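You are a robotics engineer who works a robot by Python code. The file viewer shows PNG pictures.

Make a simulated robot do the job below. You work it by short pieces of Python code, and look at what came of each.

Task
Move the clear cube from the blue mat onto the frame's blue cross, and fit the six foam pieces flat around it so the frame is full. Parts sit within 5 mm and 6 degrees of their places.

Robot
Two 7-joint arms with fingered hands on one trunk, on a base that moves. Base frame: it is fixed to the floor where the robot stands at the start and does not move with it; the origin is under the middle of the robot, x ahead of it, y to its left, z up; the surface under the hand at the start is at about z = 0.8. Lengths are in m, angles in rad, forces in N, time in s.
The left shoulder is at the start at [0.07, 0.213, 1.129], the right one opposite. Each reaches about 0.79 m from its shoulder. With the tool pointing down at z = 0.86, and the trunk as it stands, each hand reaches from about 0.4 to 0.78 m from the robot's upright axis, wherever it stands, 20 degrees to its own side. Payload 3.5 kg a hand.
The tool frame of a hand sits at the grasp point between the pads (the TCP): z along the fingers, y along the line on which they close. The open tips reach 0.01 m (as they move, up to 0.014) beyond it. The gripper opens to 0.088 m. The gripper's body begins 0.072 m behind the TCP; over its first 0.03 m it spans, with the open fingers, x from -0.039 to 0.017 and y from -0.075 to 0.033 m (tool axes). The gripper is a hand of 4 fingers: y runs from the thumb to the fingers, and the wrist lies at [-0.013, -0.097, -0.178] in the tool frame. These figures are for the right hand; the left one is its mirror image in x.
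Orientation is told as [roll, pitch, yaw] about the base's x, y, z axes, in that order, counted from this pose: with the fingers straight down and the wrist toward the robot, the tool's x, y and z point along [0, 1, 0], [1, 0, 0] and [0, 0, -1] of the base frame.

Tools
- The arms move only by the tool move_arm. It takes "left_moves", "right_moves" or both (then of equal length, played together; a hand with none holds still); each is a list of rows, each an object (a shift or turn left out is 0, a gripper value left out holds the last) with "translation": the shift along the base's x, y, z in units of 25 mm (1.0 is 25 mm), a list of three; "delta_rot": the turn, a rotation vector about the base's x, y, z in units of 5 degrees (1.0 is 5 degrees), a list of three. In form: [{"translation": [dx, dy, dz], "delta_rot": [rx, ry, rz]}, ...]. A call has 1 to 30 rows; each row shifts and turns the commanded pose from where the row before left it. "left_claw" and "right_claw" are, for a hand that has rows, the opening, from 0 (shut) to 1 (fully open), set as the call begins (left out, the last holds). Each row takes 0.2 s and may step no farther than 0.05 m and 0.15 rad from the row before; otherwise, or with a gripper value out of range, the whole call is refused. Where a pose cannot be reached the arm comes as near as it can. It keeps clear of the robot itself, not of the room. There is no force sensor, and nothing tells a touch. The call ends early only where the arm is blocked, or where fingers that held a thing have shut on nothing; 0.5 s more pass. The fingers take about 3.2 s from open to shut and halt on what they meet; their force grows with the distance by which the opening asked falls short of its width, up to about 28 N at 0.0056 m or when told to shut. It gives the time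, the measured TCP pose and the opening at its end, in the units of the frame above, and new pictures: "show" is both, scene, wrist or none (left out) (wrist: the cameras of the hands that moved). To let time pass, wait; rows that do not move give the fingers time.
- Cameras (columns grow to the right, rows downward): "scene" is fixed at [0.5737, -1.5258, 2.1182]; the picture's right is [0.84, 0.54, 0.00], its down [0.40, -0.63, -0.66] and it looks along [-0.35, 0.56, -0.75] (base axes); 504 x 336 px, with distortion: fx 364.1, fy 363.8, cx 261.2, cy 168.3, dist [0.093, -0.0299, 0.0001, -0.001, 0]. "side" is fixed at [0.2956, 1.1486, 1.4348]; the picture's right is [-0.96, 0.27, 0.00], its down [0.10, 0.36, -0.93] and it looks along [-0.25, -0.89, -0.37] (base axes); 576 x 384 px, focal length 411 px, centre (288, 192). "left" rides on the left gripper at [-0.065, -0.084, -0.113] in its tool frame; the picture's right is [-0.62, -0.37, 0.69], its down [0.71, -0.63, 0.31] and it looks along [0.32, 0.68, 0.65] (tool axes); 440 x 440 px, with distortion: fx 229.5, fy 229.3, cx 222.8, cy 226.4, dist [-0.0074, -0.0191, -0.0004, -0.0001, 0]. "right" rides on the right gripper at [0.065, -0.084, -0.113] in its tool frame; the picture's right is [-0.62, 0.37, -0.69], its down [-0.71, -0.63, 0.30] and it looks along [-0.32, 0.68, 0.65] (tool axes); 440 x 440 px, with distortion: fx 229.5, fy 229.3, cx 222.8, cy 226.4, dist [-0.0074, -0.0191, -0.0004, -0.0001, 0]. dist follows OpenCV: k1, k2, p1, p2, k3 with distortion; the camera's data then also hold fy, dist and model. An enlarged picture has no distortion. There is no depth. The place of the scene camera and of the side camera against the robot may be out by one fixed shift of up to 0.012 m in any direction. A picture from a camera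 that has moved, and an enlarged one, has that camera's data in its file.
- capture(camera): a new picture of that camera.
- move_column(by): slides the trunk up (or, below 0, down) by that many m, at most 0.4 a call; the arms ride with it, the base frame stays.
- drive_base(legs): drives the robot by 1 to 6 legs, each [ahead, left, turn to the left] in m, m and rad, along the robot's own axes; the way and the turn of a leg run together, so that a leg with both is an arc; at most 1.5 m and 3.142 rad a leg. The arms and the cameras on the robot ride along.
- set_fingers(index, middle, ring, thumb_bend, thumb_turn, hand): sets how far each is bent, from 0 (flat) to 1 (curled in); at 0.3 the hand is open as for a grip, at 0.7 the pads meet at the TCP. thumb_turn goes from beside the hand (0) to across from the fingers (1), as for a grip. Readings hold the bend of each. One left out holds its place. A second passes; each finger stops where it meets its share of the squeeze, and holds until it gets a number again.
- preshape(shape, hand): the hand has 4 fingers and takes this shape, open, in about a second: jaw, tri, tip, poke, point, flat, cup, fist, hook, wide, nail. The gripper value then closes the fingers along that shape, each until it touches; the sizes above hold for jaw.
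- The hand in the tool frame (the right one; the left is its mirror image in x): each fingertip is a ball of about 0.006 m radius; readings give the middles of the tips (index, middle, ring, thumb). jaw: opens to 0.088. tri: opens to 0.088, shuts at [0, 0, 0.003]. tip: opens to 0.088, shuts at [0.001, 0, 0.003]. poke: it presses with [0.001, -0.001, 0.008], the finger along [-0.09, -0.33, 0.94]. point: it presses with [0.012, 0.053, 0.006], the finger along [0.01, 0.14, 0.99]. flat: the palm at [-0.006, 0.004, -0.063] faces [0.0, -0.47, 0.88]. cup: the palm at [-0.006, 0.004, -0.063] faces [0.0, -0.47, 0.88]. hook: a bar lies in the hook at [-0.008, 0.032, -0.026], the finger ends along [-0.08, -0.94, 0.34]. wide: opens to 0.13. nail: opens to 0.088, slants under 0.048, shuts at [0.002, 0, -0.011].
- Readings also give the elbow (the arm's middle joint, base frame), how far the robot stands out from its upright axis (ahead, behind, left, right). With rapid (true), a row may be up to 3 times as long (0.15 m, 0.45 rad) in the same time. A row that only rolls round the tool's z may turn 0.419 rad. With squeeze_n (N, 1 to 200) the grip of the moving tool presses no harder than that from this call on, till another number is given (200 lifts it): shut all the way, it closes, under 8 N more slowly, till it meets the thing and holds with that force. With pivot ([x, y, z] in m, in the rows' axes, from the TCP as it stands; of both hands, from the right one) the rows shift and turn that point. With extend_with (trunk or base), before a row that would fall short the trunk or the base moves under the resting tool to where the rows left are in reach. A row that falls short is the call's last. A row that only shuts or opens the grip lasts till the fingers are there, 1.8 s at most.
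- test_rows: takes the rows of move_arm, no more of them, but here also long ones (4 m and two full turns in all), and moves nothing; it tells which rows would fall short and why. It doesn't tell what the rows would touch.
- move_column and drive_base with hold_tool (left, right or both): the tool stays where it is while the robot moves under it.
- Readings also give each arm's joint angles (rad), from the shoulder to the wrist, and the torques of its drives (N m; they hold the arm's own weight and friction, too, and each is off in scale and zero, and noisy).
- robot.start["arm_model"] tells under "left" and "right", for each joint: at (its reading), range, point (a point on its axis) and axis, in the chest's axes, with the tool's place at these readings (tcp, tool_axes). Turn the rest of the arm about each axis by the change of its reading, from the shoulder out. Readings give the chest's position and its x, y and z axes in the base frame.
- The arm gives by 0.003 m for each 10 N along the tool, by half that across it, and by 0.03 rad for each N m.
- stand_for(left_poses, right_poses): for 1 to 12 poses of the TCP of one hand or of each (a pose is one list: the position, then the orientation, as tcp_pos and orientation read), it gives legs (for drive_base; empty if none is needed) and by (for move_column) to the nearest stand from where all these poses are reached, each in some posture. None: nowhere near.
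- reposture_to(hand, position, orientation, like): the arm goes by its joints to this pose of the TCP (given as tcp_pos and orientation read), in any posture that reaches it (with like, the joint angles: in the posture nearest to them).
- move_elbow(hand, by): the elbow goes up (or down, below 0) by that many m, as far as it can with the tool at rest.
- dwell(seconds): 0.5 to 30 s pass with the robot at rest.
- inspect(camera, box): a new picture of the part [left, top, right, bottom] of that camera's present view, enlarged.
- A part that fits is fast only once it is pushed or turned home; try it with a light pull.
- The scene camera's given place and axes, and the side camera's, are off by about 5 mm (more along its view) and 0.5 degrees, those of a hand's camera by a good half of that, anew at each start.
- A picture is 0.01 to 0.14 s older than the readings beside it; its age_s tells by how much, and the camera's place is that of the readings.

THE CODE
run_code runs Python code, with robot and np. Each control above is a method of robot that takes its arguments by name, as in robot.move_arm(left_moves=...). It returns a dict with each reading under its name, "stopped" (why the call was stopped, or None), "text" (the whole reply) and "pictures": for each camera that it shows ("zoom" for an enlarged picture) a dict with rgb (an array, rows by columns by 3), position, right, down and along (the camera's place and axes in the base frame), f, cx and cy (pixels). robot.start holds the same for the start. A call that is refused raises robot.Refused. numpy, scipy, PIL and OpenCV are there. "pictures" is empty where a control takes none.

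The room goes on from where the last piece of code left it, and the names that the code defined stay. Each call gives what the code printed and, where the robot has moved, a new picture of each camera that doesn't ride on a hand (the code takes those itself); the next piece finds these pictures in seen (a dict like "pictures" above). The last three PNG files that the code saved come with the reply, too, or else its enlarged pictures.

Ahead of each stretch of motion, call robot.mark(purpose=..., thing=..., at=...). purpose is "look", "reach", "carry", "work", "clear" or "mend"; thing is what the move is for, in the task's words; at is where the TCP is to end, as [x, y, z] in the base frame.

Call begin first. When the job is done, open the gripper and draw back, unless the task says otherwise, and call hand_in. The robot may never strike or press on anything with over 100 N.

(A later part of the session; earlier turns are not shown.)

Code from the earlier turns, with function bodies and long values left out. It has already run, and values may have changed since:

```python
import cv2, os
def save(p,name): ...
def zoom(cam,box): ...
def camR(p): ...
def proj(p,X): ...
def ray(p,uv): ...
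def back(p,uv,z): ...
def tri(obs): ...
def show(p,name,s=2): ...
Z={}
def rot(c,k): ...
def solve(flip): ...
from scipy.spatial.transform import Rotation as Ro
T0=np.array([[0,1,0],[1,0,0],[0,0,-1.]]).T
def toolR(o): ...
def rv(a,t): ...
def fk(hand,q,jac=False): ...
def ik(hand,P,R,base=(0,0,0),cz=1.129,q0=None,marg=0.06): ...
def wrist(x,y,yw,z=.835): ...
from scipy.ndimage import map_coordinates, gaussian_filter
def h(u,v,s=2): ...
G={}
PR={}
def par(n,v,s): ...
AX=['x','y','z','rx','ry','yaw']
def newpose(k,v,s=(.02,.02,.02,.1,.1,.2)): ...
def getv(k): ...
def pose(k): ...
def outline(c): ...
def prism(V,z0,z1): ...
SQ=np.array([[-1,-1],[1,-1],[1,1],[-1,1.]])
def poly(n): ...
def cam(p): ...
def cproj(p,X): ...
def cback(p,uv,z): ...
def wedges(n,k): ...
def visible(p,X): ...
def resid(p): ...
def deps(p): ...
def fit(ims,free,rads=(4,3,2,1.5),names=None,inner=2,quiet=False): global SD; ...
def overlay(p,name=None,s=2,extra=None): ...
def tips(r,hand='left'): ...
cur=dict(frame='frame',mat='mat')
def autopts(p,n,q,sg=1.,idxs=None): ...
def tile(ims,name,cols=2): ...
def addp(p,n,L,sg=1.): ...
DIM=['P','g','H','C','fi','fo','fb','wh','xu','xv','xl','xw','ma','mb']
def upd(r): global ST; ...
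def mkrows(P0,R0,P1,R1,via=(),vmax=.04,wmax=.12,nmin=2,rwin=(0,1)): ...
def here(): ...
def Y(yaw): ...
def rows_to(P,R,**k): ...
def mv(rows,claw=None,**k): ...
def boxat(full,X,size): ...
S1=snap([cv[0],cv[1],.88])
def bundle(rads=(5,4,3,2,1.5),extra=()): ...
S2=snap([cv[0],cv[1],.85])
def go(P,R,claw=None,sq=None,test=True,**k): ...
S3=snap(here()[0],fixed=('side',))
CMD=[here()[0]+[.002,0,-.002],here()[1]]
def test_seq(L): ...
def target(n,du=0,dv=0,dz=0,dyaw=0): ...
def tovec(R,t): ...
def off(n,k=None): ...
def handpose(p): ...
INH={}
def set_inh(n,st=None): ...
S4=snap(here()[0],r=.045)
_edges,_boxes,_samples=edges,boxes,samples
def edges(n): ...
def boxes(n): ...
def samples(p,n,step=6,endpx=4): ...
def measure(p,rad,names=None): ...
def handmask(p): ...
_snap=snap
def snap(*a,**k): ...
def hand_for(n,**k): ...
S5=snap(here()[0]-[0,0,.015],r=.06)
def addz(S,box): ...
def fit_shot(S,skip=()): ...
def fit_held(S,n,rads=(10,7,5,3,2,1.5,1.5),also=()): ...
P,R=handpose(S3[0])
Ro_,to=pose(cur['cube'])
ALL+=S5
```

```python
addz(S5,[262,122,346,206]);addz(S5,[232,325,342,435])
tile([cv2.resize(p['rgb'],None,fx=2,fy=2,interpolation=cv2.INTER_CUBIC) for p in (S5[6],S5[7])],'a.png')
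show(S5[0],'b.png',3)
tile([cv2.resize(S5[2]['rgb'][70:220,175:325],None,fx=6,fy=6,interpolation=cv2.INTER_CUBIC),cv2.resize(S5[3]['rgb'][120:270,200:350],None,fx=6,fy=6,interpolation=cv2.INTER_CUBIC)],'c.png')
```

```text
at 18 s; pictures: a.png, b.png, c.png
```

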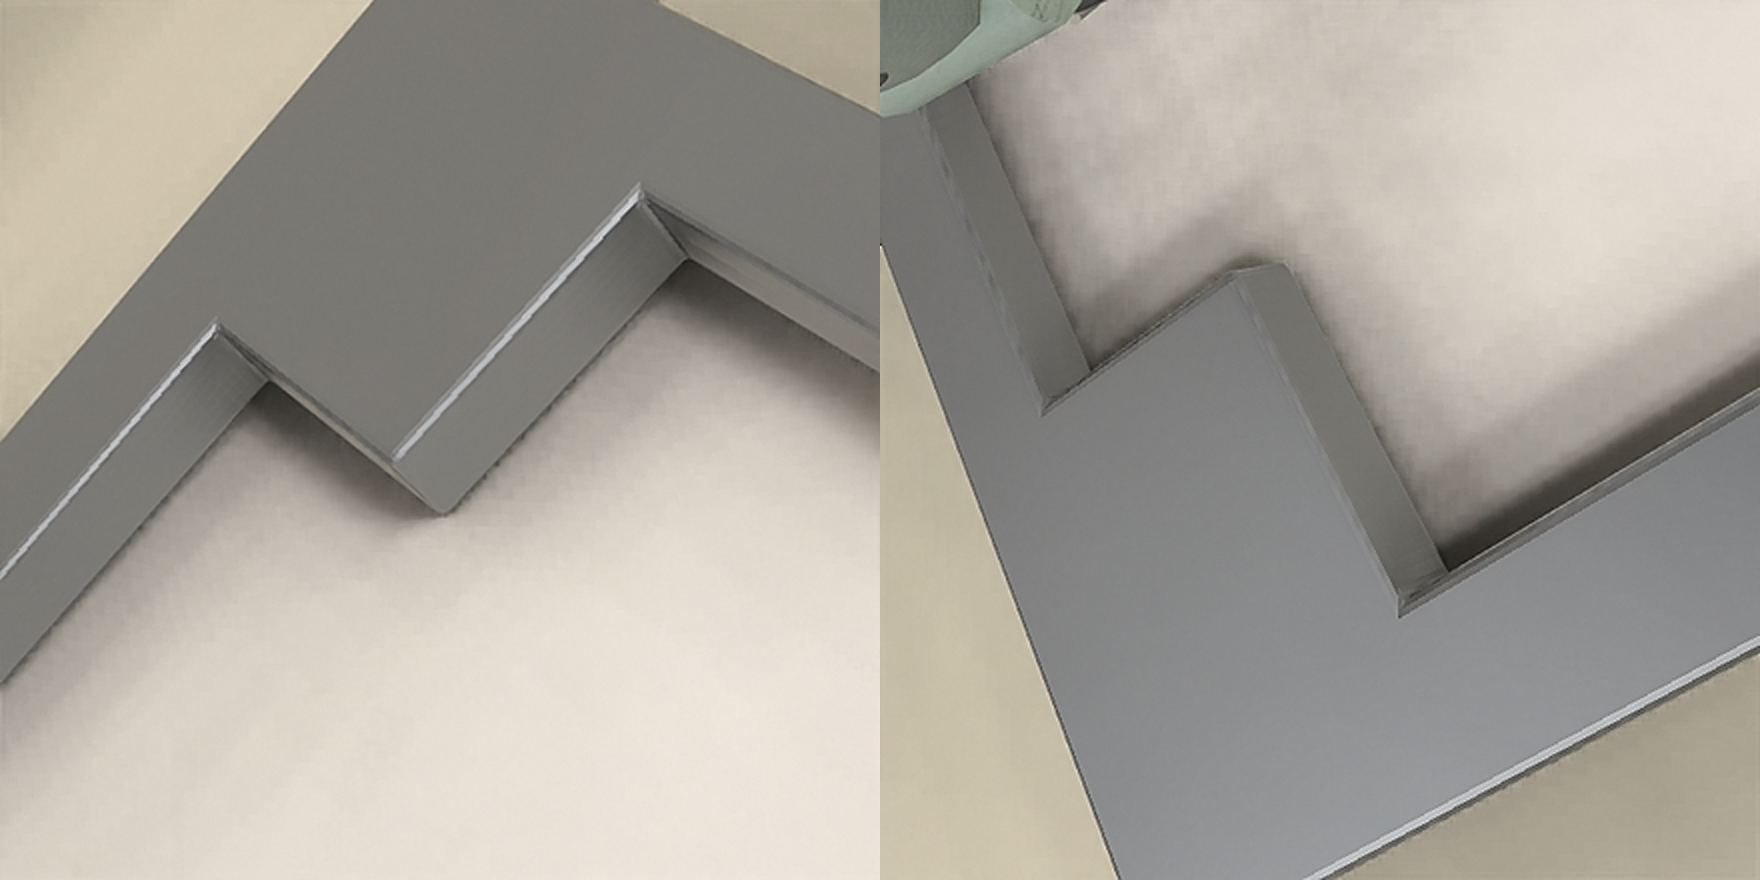

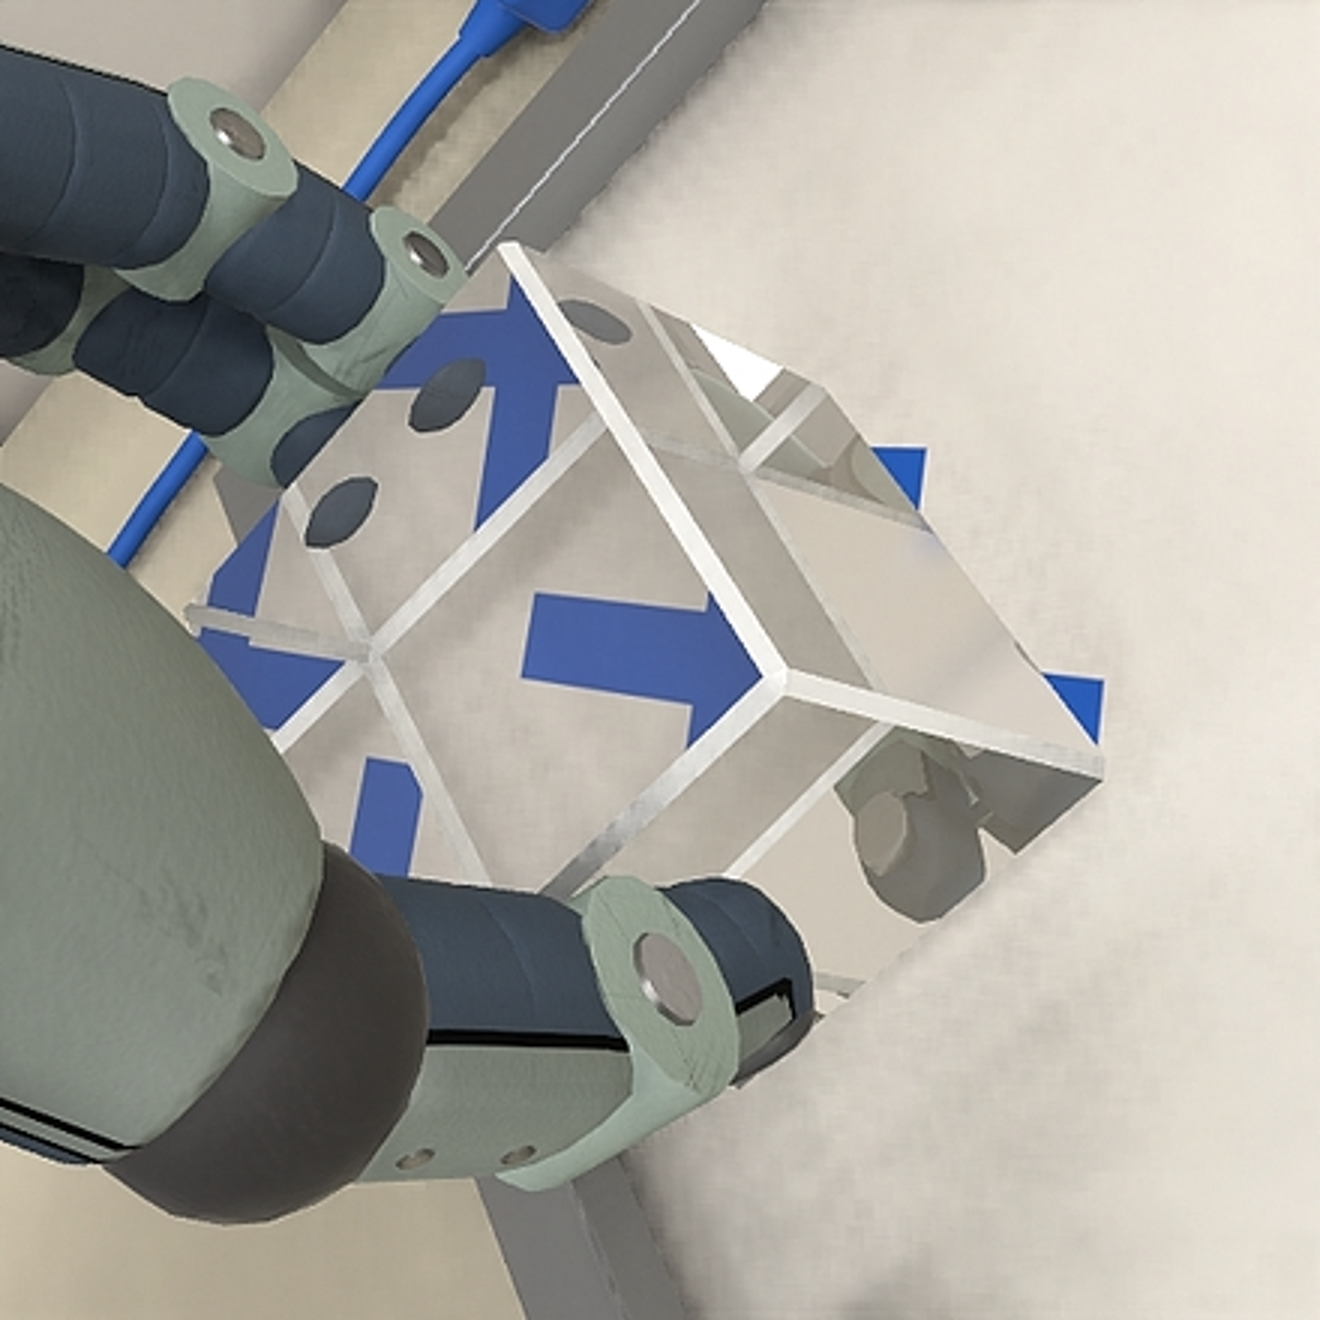

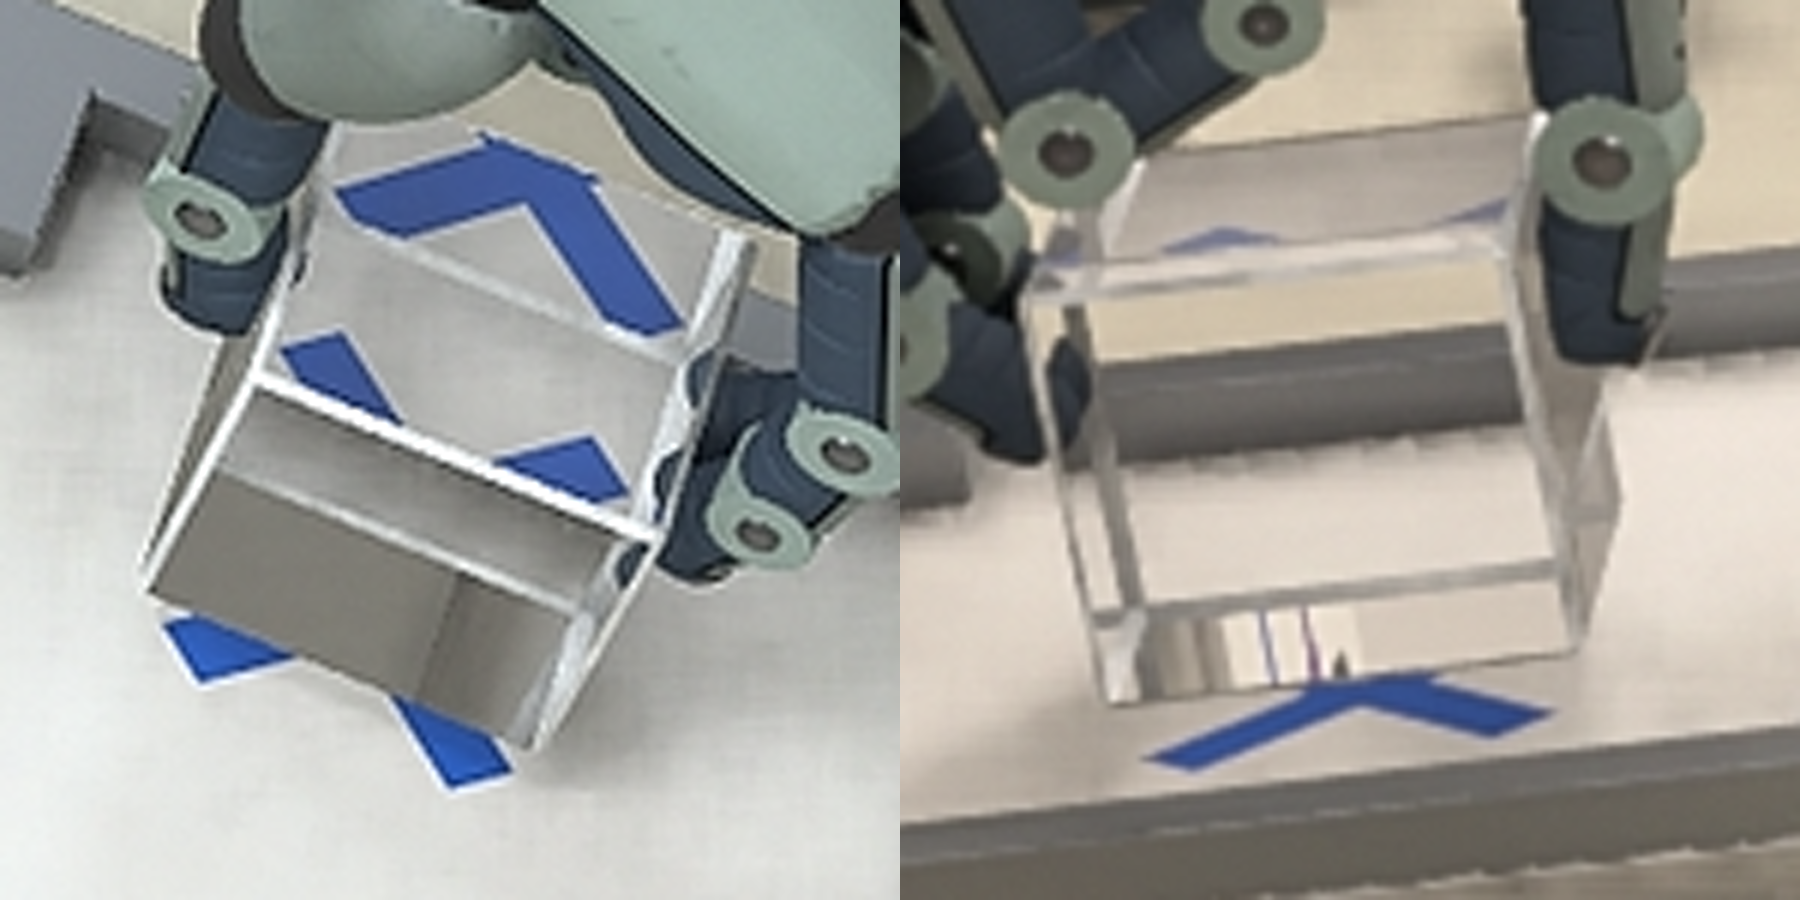

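```python
par('fr',.001,.0005);par('xz',.0002,.0003);DIM+=['fr','xz']
def frame_edges(c):
    E=_edges('frame').copy();r=G['fr'];use=np.zeros(len(E),bool);use[16:24]=True;use[36:]=True;E[36:,:,2]=G['xz']
    for i in [*range(8),*range(24,28)]:
        d=E[i,1]-E[i,0];d/=np.linalg.norm(d);m=np.array([d[1],-d[0],0])*(1 if i>=24 else -1)
        C=E[i]-r*m-[0,0,r];a,b=(c-C[0])@m,c[2]-C[0,2]
        if a<0: E[i]=C+r*(b*m+np.array([0,0,-a]))/np.hypot(a,b);use[i]=True
    return E,use
def pedges(p,n):
    R,t=pose(p['objs'][n])
    if n=='frame':E,use=frame_edges((cam(p)[1]-t)@R)
    else:
        E=edges(n);use=np.ones(len(E),bool)
        if n=='cube':use[:8]=False
    return E@R.T+t,use
def samples(p,n,step=6,endpx=4):
    E,use=pedges(p,n);Rc,tc=cam(p);A=cproj(p,E[:,0]);B=cproj(p,E[:,1]);ei=[];tt=[];dz=(E-tc)@Rc[2]
    for i in np.where(use)[0]:
        L=np.linalg.norm(B[i]-A[i])
        if L<2*endpx+1 or L>6000 or dz[i].min()<.02:continue
        m=max(1,int((L-2*endpx)/step));u=(endpx+(np.arange(m)+.5)*(L-2*endpx)/m)/L;ei+=[i]*m;tt+=list(u*dz[i,0]/(u*dz[i,0]+(1-u)*dz[i,1]))
    if not ei: return np.zeros(0,int),np.zeros(0),np.zeros((0,2)),np.zeros((0,2))
    ei=np.array(ei);tt=np.array(tt);X=E[ei,0]+(E[ei,1]-E[ei,0])*tt[:,None];uv=cproj(p,X);T=(B-A)[ei];T/=np.linalg.norm(T,axis=1,keepdims=True)
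    if n=='frame':E=wedges(n,p['objs'][n]);X=E[ei,0]+(E[ei,1]-E[ei,0])*tt[:,None]
    H_,W_=p['rgb'].shape[:2];ok=(uv[:,0]>4)&(uv[:,0]<W_-4)&(uv[:,1]>4)&(uv[:,1]<H_-4)
    if 'mask' in p: ok[ok]&=~p['mask'][uv[ok,1].astype(int),uv[ok,0].astype(int)]
    if ok.any(): ok[ok]&=visible(p,X[ok])
    return ei[ok],tt[ok],uv[ok],T[ok]
def resid(p):
    out=[np.zeros(0)]
    for n,(ei,tt,m,N) in p.get('obs',{}).items():
        E=pedges(p,n)[0];X=E[ei,0]+(E[ei,1]-E[ei,0])*tt[:,None];out.append(((cproj(p,X)-m)*N).sum(1))
    e=np.concatenate(out);out=[np.zeros(0)]
    for X,uv,sg in p.get('pts',[]):
        if isinstance(X,tuple): X=wedges(X[0],p['objs'][X[0]])[X[1],X[2] if len(X)>2 else 0]
        out.append((cproj(p,X)[0]-uv)/sg)
    return e,np.concatenate(out)
S5[0]['pts']=[(k,np.array(h(u,v,3)),s) for k,u,v,s in [(('cube',0),781,682,.5),(('cube',1),508,243,.7),(('cube',2),187,611,1),(('cube',4,1),1103,765,1),(('cube',5,1),820,386,1)]]
S5[2]['pts']=[(k,np.array(h(u,v,6))+[175,70],.5) for k,u,v in [(('cube',0),257,378),(('cube',1),657,540),(('cube',4,1),144,586)]]
S5[6]['pts']=[(('frame',i),np.array(h(u,v)),.7) for i,u,v in [(17,686,259),(19,268,381)]]
S5[7]['pts']=[]
k=cur['cube'];sh=S5[0]['shot'];par('xl',.026,.002)
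for it in range(2):
    fit(S5,[sh],rads=(6,5,4,3,2),names=['frame','mat'])
    for p in S5:p['obs']={}
    fit(S5,[k],rads=(0,0));print(off('cube'))
ALL+=S5[6:]
bundle((2.5,2,1.5,1.5));print(off('cube'),getv(sh),[resid(p)[1].round(1) for p in S5])
tile([overlay(p,s=2) for p in (S5[0],S5[4],S5[6],S5[7])],'b.png')
```

```text
[('left', 57, 1.14), ('left', 187, 0.57), ('scene', 150, 0.48), ('side', 139, 0.53), ('left', 186, 1.37), ('left', 186, 0.6), ('left', 97, 0.42), ('left', 194, 0.55)]
[('left', 0, None), ('left', 0, None), ('scene', 0, None), ('side', 0, None), ('left', 0, None), ('left', 0, None), ('left', 0, None), ('left', 0, None)]
[-0.93  5.31  7.73  0.61 -1.46  0.04]
[('left', 54, 0.92), ('left', 190, 0.41), ('scene', 149, 0.48), ('side', 138, 0.53), ('left', 193, 0.99), ('left', 187, 0.58), ('left', 98, 0.34), ('left', 192, 0.36)]
[('left', 0, None), ('left', 0, None), ('scene', 0, None), ('side', 0, None), ('left', 0, None), ('left', 0, None), ('left', 0, None), ('left', 0, None)]
[-1.11  5.06  7.93  0.36 -0.94  0.17]
[('scene', 214, 0.07), ('side', 284, 0.11), ('right', 146, 0.06), ('scene', 442, 0.17), ('scene', 446, 0.24), ('side', 754, 0.2), ('side', 755, 0.21), ('side', 490, 0.23), ('side', 598, 0.19), ('left', 284, 0.11), ('left', 313, 0.11), ('left', 267, 0.17), ('right', 326, 0.17), ('scene', 52, 0.33), ('side', 17, 0.13), ('left', 111, 0.09), ('left', 371, 0.1), ('left', 356, 0.13), ('scene', 302, 0.2), ('side', 490, 0.19), ('left', 614, 0.16), ('left', 245, 0.06), ('left', 360, 0.1), ('left', 246, 0.12), ('left', 246, 0.12), ('scene', 237, 0.13), ('side', 263, 0.15), ('left', 323, 0.09), ('left', 305, 0.06), ('left', 159, 0.08), ('left', 195, 0.09)]
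cam_scene [-0.0025  0.0123 -0.0092 -0.0005 -0.0022 -0.0043]
cam_side [ 0.0014  0.0069  0.0106 -0.0047 -0.0035  0.0001]
cam_left [ 0.0034 -0.0017  0.0075 -0.      0.0006 -0.0009]
cam_right [ 0.001  -0.0009 -0.0021 -0.0016 -0.0024 -0.0064]
frame [ 0.6558 -0.5352  0.8099  0.      0.      0.0422]
mat [ 0.5155 -0.0401  0.      0.      0.      0.2523]
green0 [ 0.4339 -0.0052  0.      0.      0.      0.1827]
pink0 [0.5658 0.0936 0.     0.     0.     0.8108]
yellow0 [ 0.4578 -0.0895  0.      0.      0.      0.3261]
red0 [ 0.5759 -0.0126  0.      0.      0.      0.0917]
purple0 [ 0.4965 -0.186   0.      0.      0.      0.0366]
orange0 [ 0.5894 -0.1517  0.      0.      0.      0.2136]
cube_s7 [ 0.6526 -0.5072  0.8194  0.0097 -0.0009  0.0552]
matz [0.     0.     0.8165 0.     0.     0.    ]
{'P': 24.0, 'g': 0.55, 'H': 23.91, 'C': 47.22, 'fi': 72.79, 'fo': 83.95, 'fb': 48.66, 'wh': 8.52, 'xu': 0.0, 'xv': 23.93, 'xl': 24.91, 'xw': 4.13, 'ma': 139.96, 'mb': 200.16, 'cc': 1.26, 'fr': 0.11, 'xz': 0.06}
[-2.02  4.1   9.5   0.56 -0.08  0.75] [-0.0003  0.0012 -0.0003 -0.0019  0.0007 -0.0004] [array([-0.7, -1.5, -1.6, -0.9, -0.5, -0.3,  1.4,  1.3,  0.4,  1.3]), array([], dtype=float64), array([-1.7, -1.1,  0.8, -0.1, -1.8,  1.7]), array([], dtype=float64), array([], dtype=float64), array([], dtype=float64), array([ 0.6, -2.1,  0.6, -2.3]), array([], dtype=float64)]
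at 18 s; pictures: b.png
```

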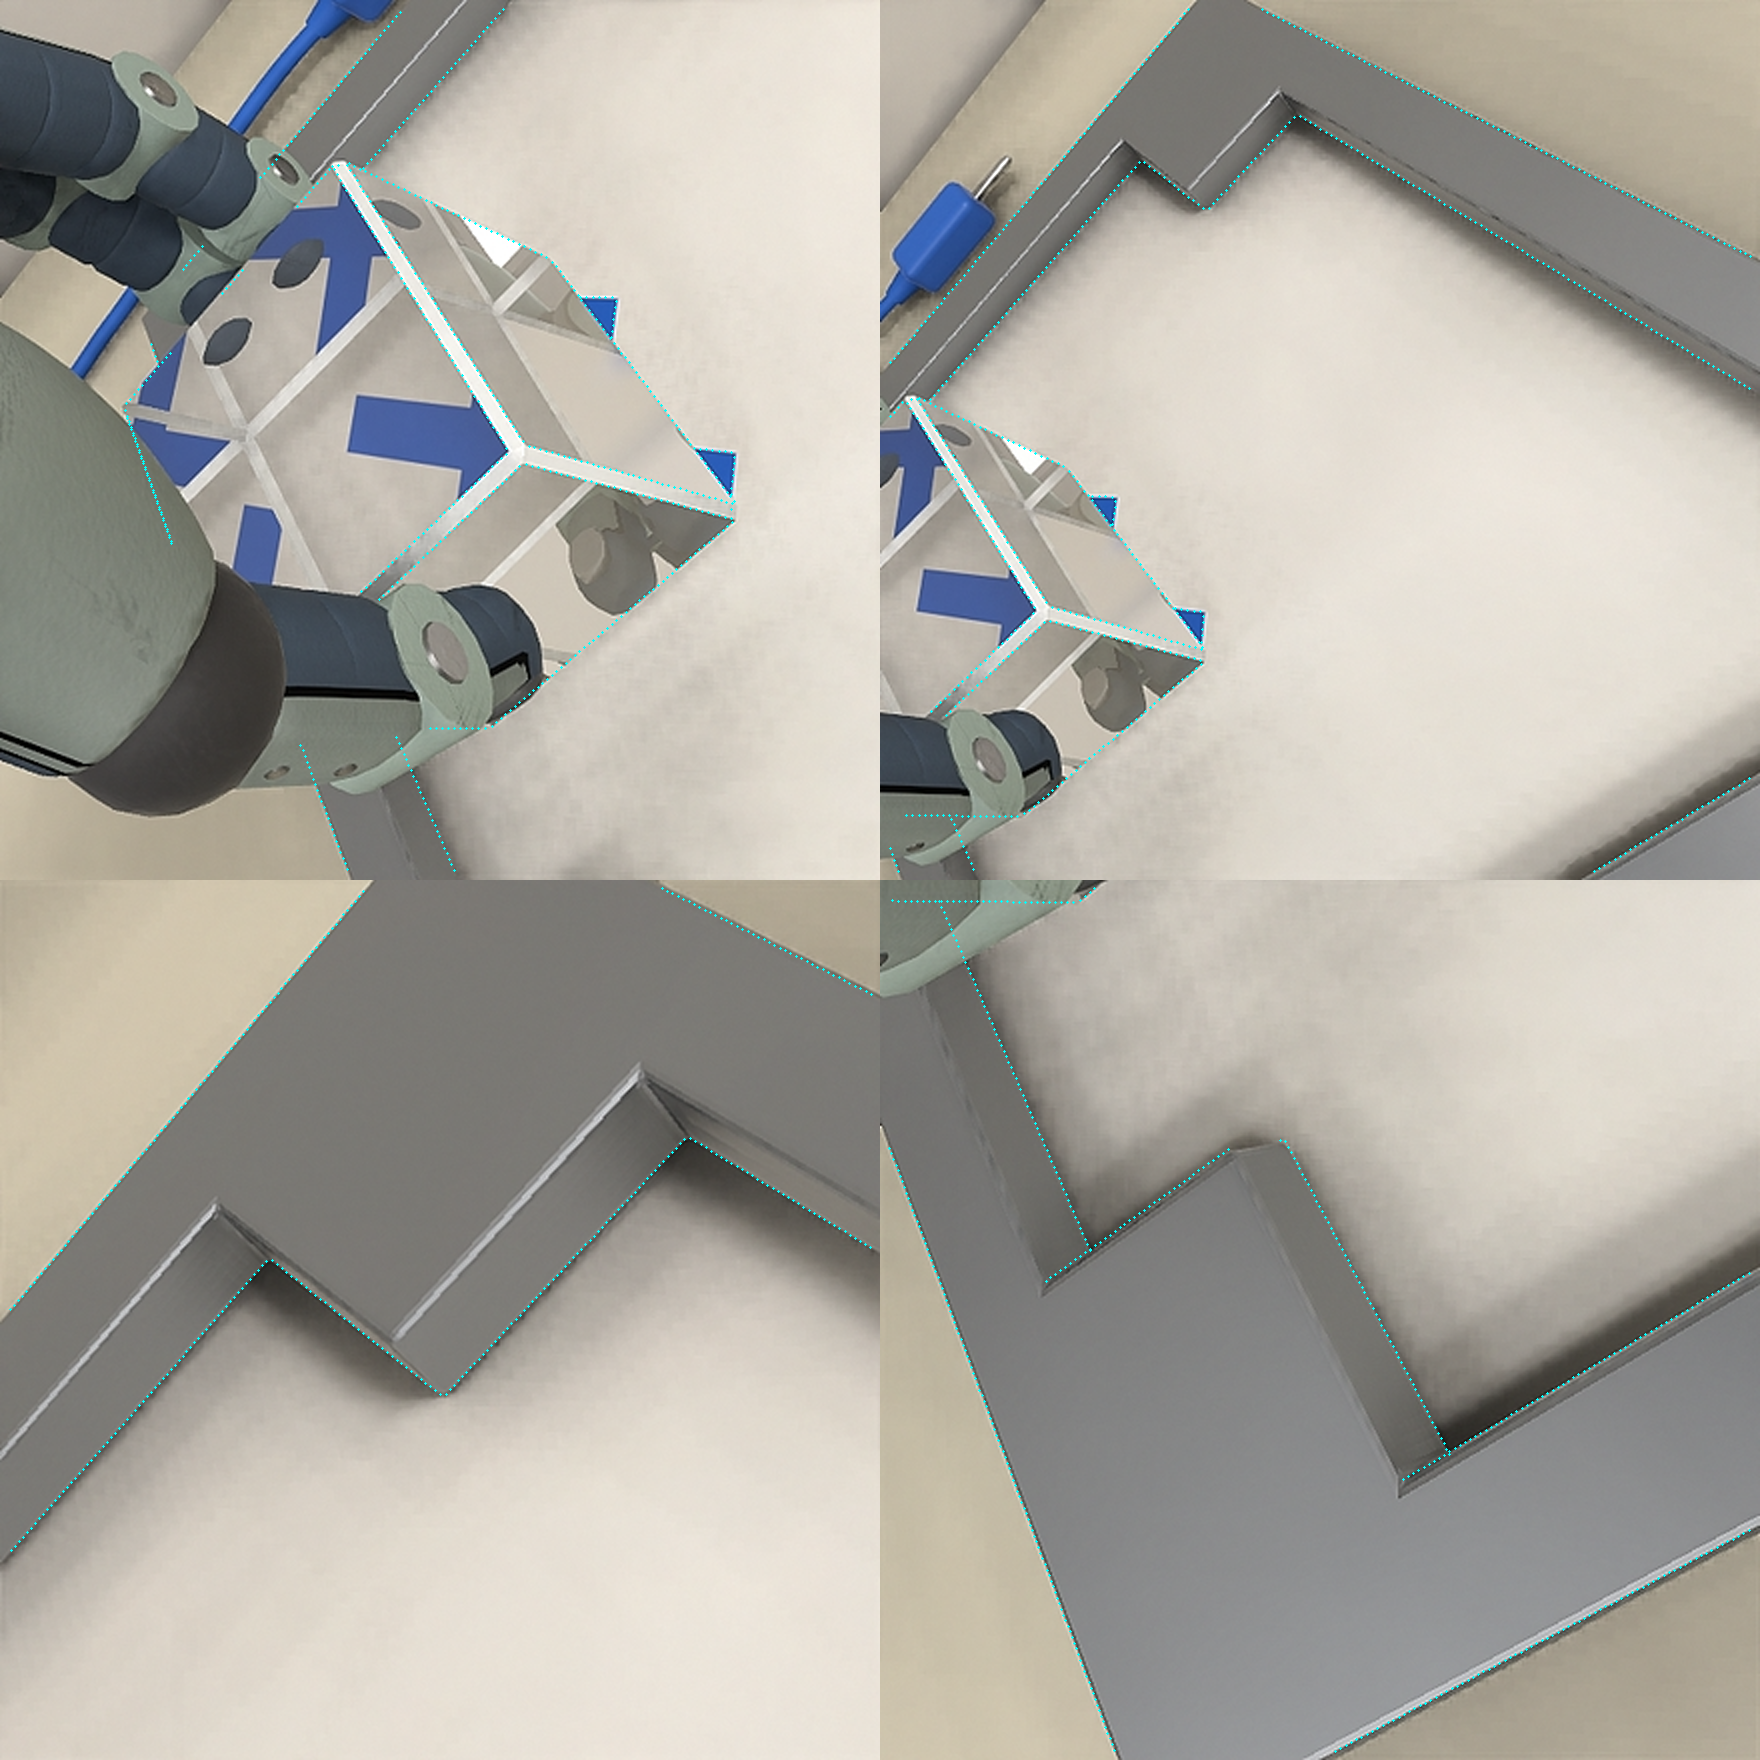

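```python
def corr(n,vmax=.006,nmin=2,**k):
    Rt,tt=target(n,**k);Rc,tc=pose(cur[n]);D=Rt@Rc.T;Ph=here()[0]
    dP=tt+D@(Ph-tc)-Ph;print('step mm',(dP*1e3).round(2),'deg',np.degrees(Ro.from_matrix(D).as_rotvec()).round(2))
    go(CMD[0]+dP,D@CMD[1],vmax=vmax,nmin=nmin,test=False)
def fit_shot(S,skip=(),init=None):
    sh=S[0]['shot'];nm=[n for n in S[1]['objs'] if n not in skip and n!='cube'];L=[p for p in S if p['cam']=='left'];best=None;rs=np.random.RandomState(0)
    for tr in range(5):
        newpose(sh,[0]*6,[.0015]*3+[.004]*3)
        if tr:
            for a_ in 'xyz':G[sh+'.'+a_]=rs.randn()*.001
        fit([S[1]],[sh],rads=(4,3,2,1.5),names=nm,quiet=True);fit(L,[sh],rads=(2.5,2,1.5,1.5),names=nm,quiet=True)
        sc=sum(np.exp(-(resid(p)[0]/.3)**2).sum() for p in L)
        if best is None or sc>best[0]:best=(sc,getv(sh))
    for a_,v in zip(AX,best[1]):G[sh+'.'+a_]=v
def look(n=None,r=.06,X=None,**k):
    S=snap(here()[0]-[0,0,.012] if X is None else X,r=r);addz(S,[200,100,440,340]);addz(S,[200,200,440,440])
    if n:fit_held(S,n,**k)
    return S
P,R=handpose(S5[0]);Ro_,to=pose(cur['cube']);INH['cube']=(R.T@Ro_,R.T@(to-P));print(INH['cube'][1])
corr('cube',dz=2)
S6=look('cube',rads=(2.5,2,1.5))
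tile([overlay(p,s=1.7) for p in (S6[0],S6[4],S6[2],S6[3])],'b.png')
```

```text
[-0.0016 -0.0005  0.0354]
step mm [ 2.23 -3.68 -7.51] deg [-0.56  0.05 -0.75]
t 18.4 pos [0.6568, -0.5106, 0.846] ori [0.23 0.92 2.64] w 0.0409 stopped None
   err mm [-1.4  2.4  0.7] deg [ 0.07  0.3  -0.19] q [1.993, 0.117, 0.614, 1.487, 0.829, 0.138, 0.197]
[('left', 157, 0.23), ('left', 269, 0.17), ('scene', 216, 0.18), ('side', 235, 0.13), ('left', 249, 0.17), ('left', 290, 0.21)]
hand seen-read mm [-0.4 -1.  -0.9] [ 0.01  0.17 -0.09] in hand mm [-0.03 -0.55 36.67] tilt/yaw [ 0.24 -0.08  0.11]
off(handcam) [ 1.06 -0.03 -1.24  0.85  0.39 -0.07] off(all) [ 0.37 -0.31 -1.41  0.49  1.01  0.23]
at 18 s; pictures: scene, side, b.png
```

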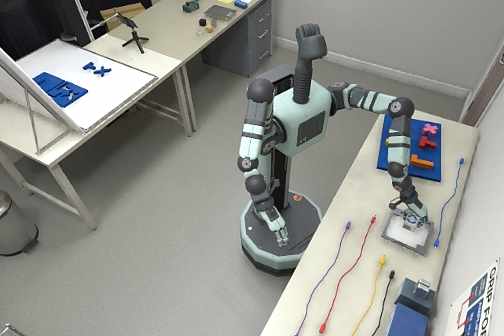

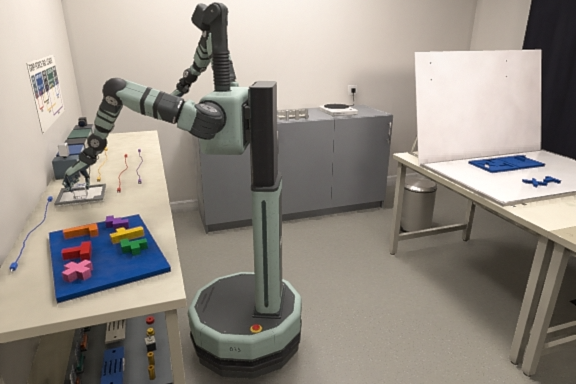

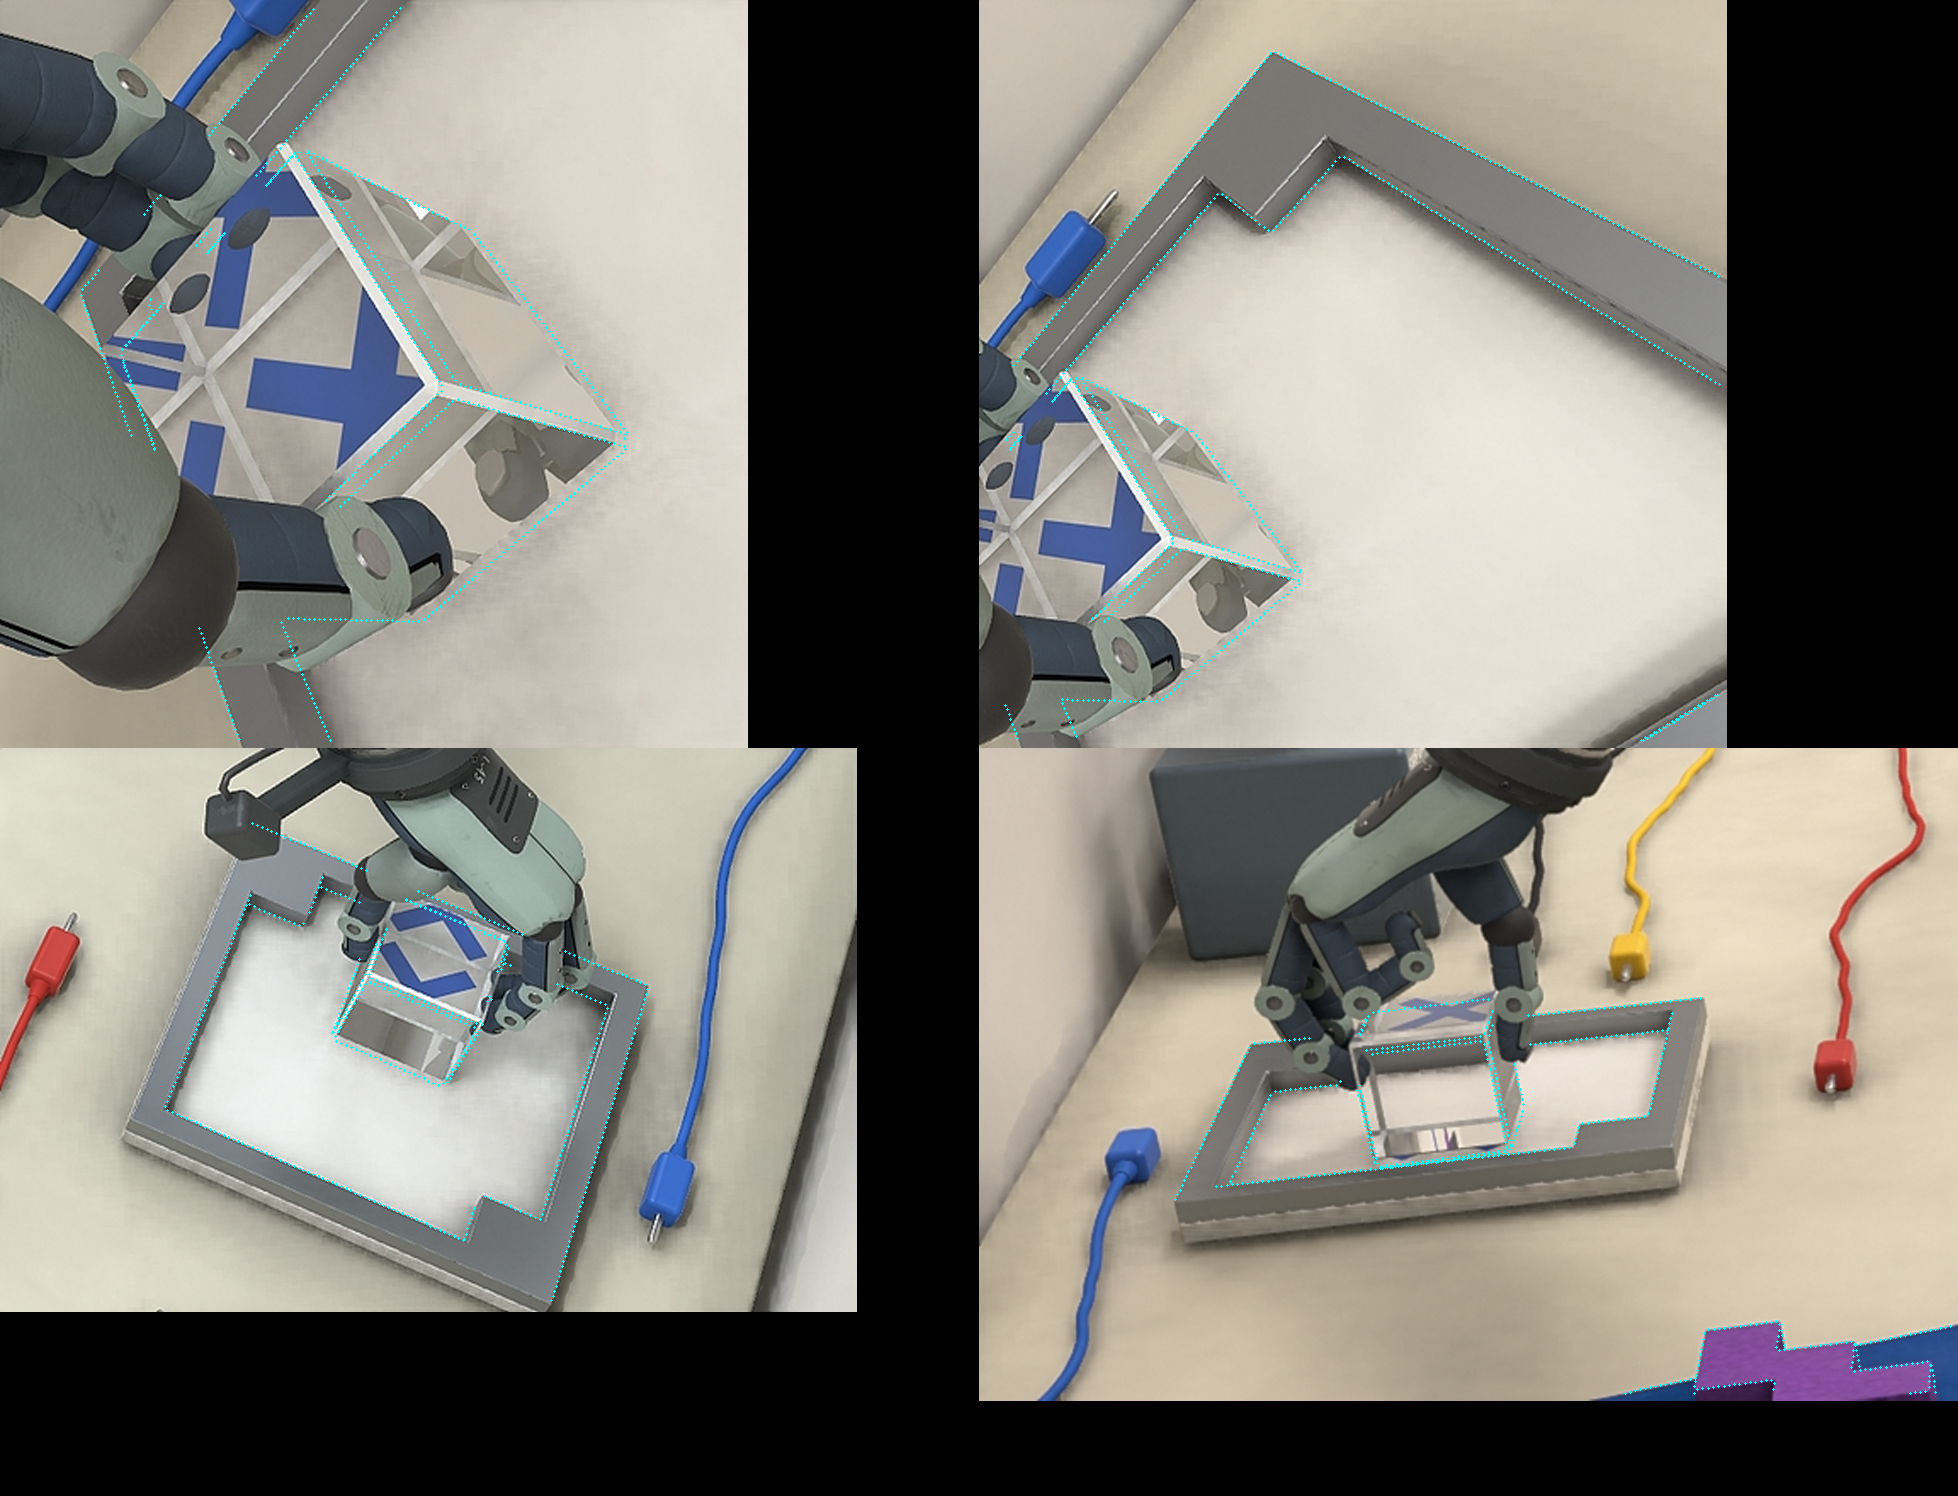

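```python
acc=[]
for S in ([dict(Z['l_h'],st=robot.start)],S1,S2,S3,S4,S5,S6):
    st=S[0]['st'];P,R=np.array(st['left_tcp_pos']),toolR(st['left_orientation'])
    print([((R.T@(p['position']-P))*1e3).round(1).tolist() for p in S if p['cam']=='left'])
    acc.append((R.T@(S[0]['position']-P),S[0]['R0']@R))
CT=np.median([a_[0] for a_ in acc],0);CR=Ro.from_matrix([a_[1] for a_ in acc]).mean().as_matrix();print(CT,CR)
```

```text
[[-64.2, -85.0, -113.3]]
[[-63.4, -85.4, -113.8], [-63.4, -85.4, -113.8], [-63.4, -85.4, -113.8]]
[[-63.8, -85.2, -114.9], [-63.8, -85.2, -114.9]]
[[-64.9, -85.7, -113.5], [-64.9, -85.7, -113.5]]
[[-64.7, -85.5, -114.1], [-64.7, -85.5, -114.1]]
[[-65.8, -84.4, -114.1], [-65.8, -84.4, -114.1], [-65.8, -84.4, -114.1], [-65.8, -84.4, -114.1], [-65.8, -84.4, -114.1], [-65.8, -84.4, -114.1]]
[[-64.4, -83.9, -115.1], [-64.4, -83.9, -115.1], [-64.4, -83.9, -115.1], [-64.4, -83.9, -115.1]]
[-0.0644 -0.0852 -0.1141] [[-0.6195 -0.368   0.6934]
 [ 0.7149 -0.6294  0.3046]
 [ 0.3243  0.6844  0.653 ]]
at 18 s; pictures: none, as the robot has not moved
```

```python
def handpose(p):
    R1,t1=cam(p);v=getv('cam_left');Rn=Ro.from_rotvec(v[3:]).as_matrix().T@R1;R=Rn.T@CR
    return t1-Rn.T@v[:3]-R@CT,R
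def inh_from(S,n):
    P,R=handpose(S[0]);Ro_,to=pose(S[0]['objs'][n]);INH[n]=(R.T@Ro_,R.T@(to-P))
inh_from(S5,'cube');print(INH['cube'][1])
fit_held(S6,'cube',rads=(2.5,2,1.5))
tile([overlay(p,s=1.7) for p in (S6[0],S6[5],S6[2],S6[3])],'b.png')
```

```text
[-0.0002 -0.0011  0.0352]
[('left', 231, 0.11), ('left', 276, 0.13), ('scene', 235, 0.16), ('side', 259, 0.16), ('left', 296, 0.12), ('left', 334, 0.14)]
hand seen-read mm [ 1.  -0.5  0.4] [0.12 0.06 0.06] in hand mm [-0.38 -1.45 34.54] tilt/yaw [-0.   -0.49 -0.19]
off(handcam) [ 1.11 -0.13  1.88  0.33  0.51  0.04] off(all) [ 0.99 -0.16  2.08  0.35  0.49  0.09]
at 18 s; pictures: b.png
```

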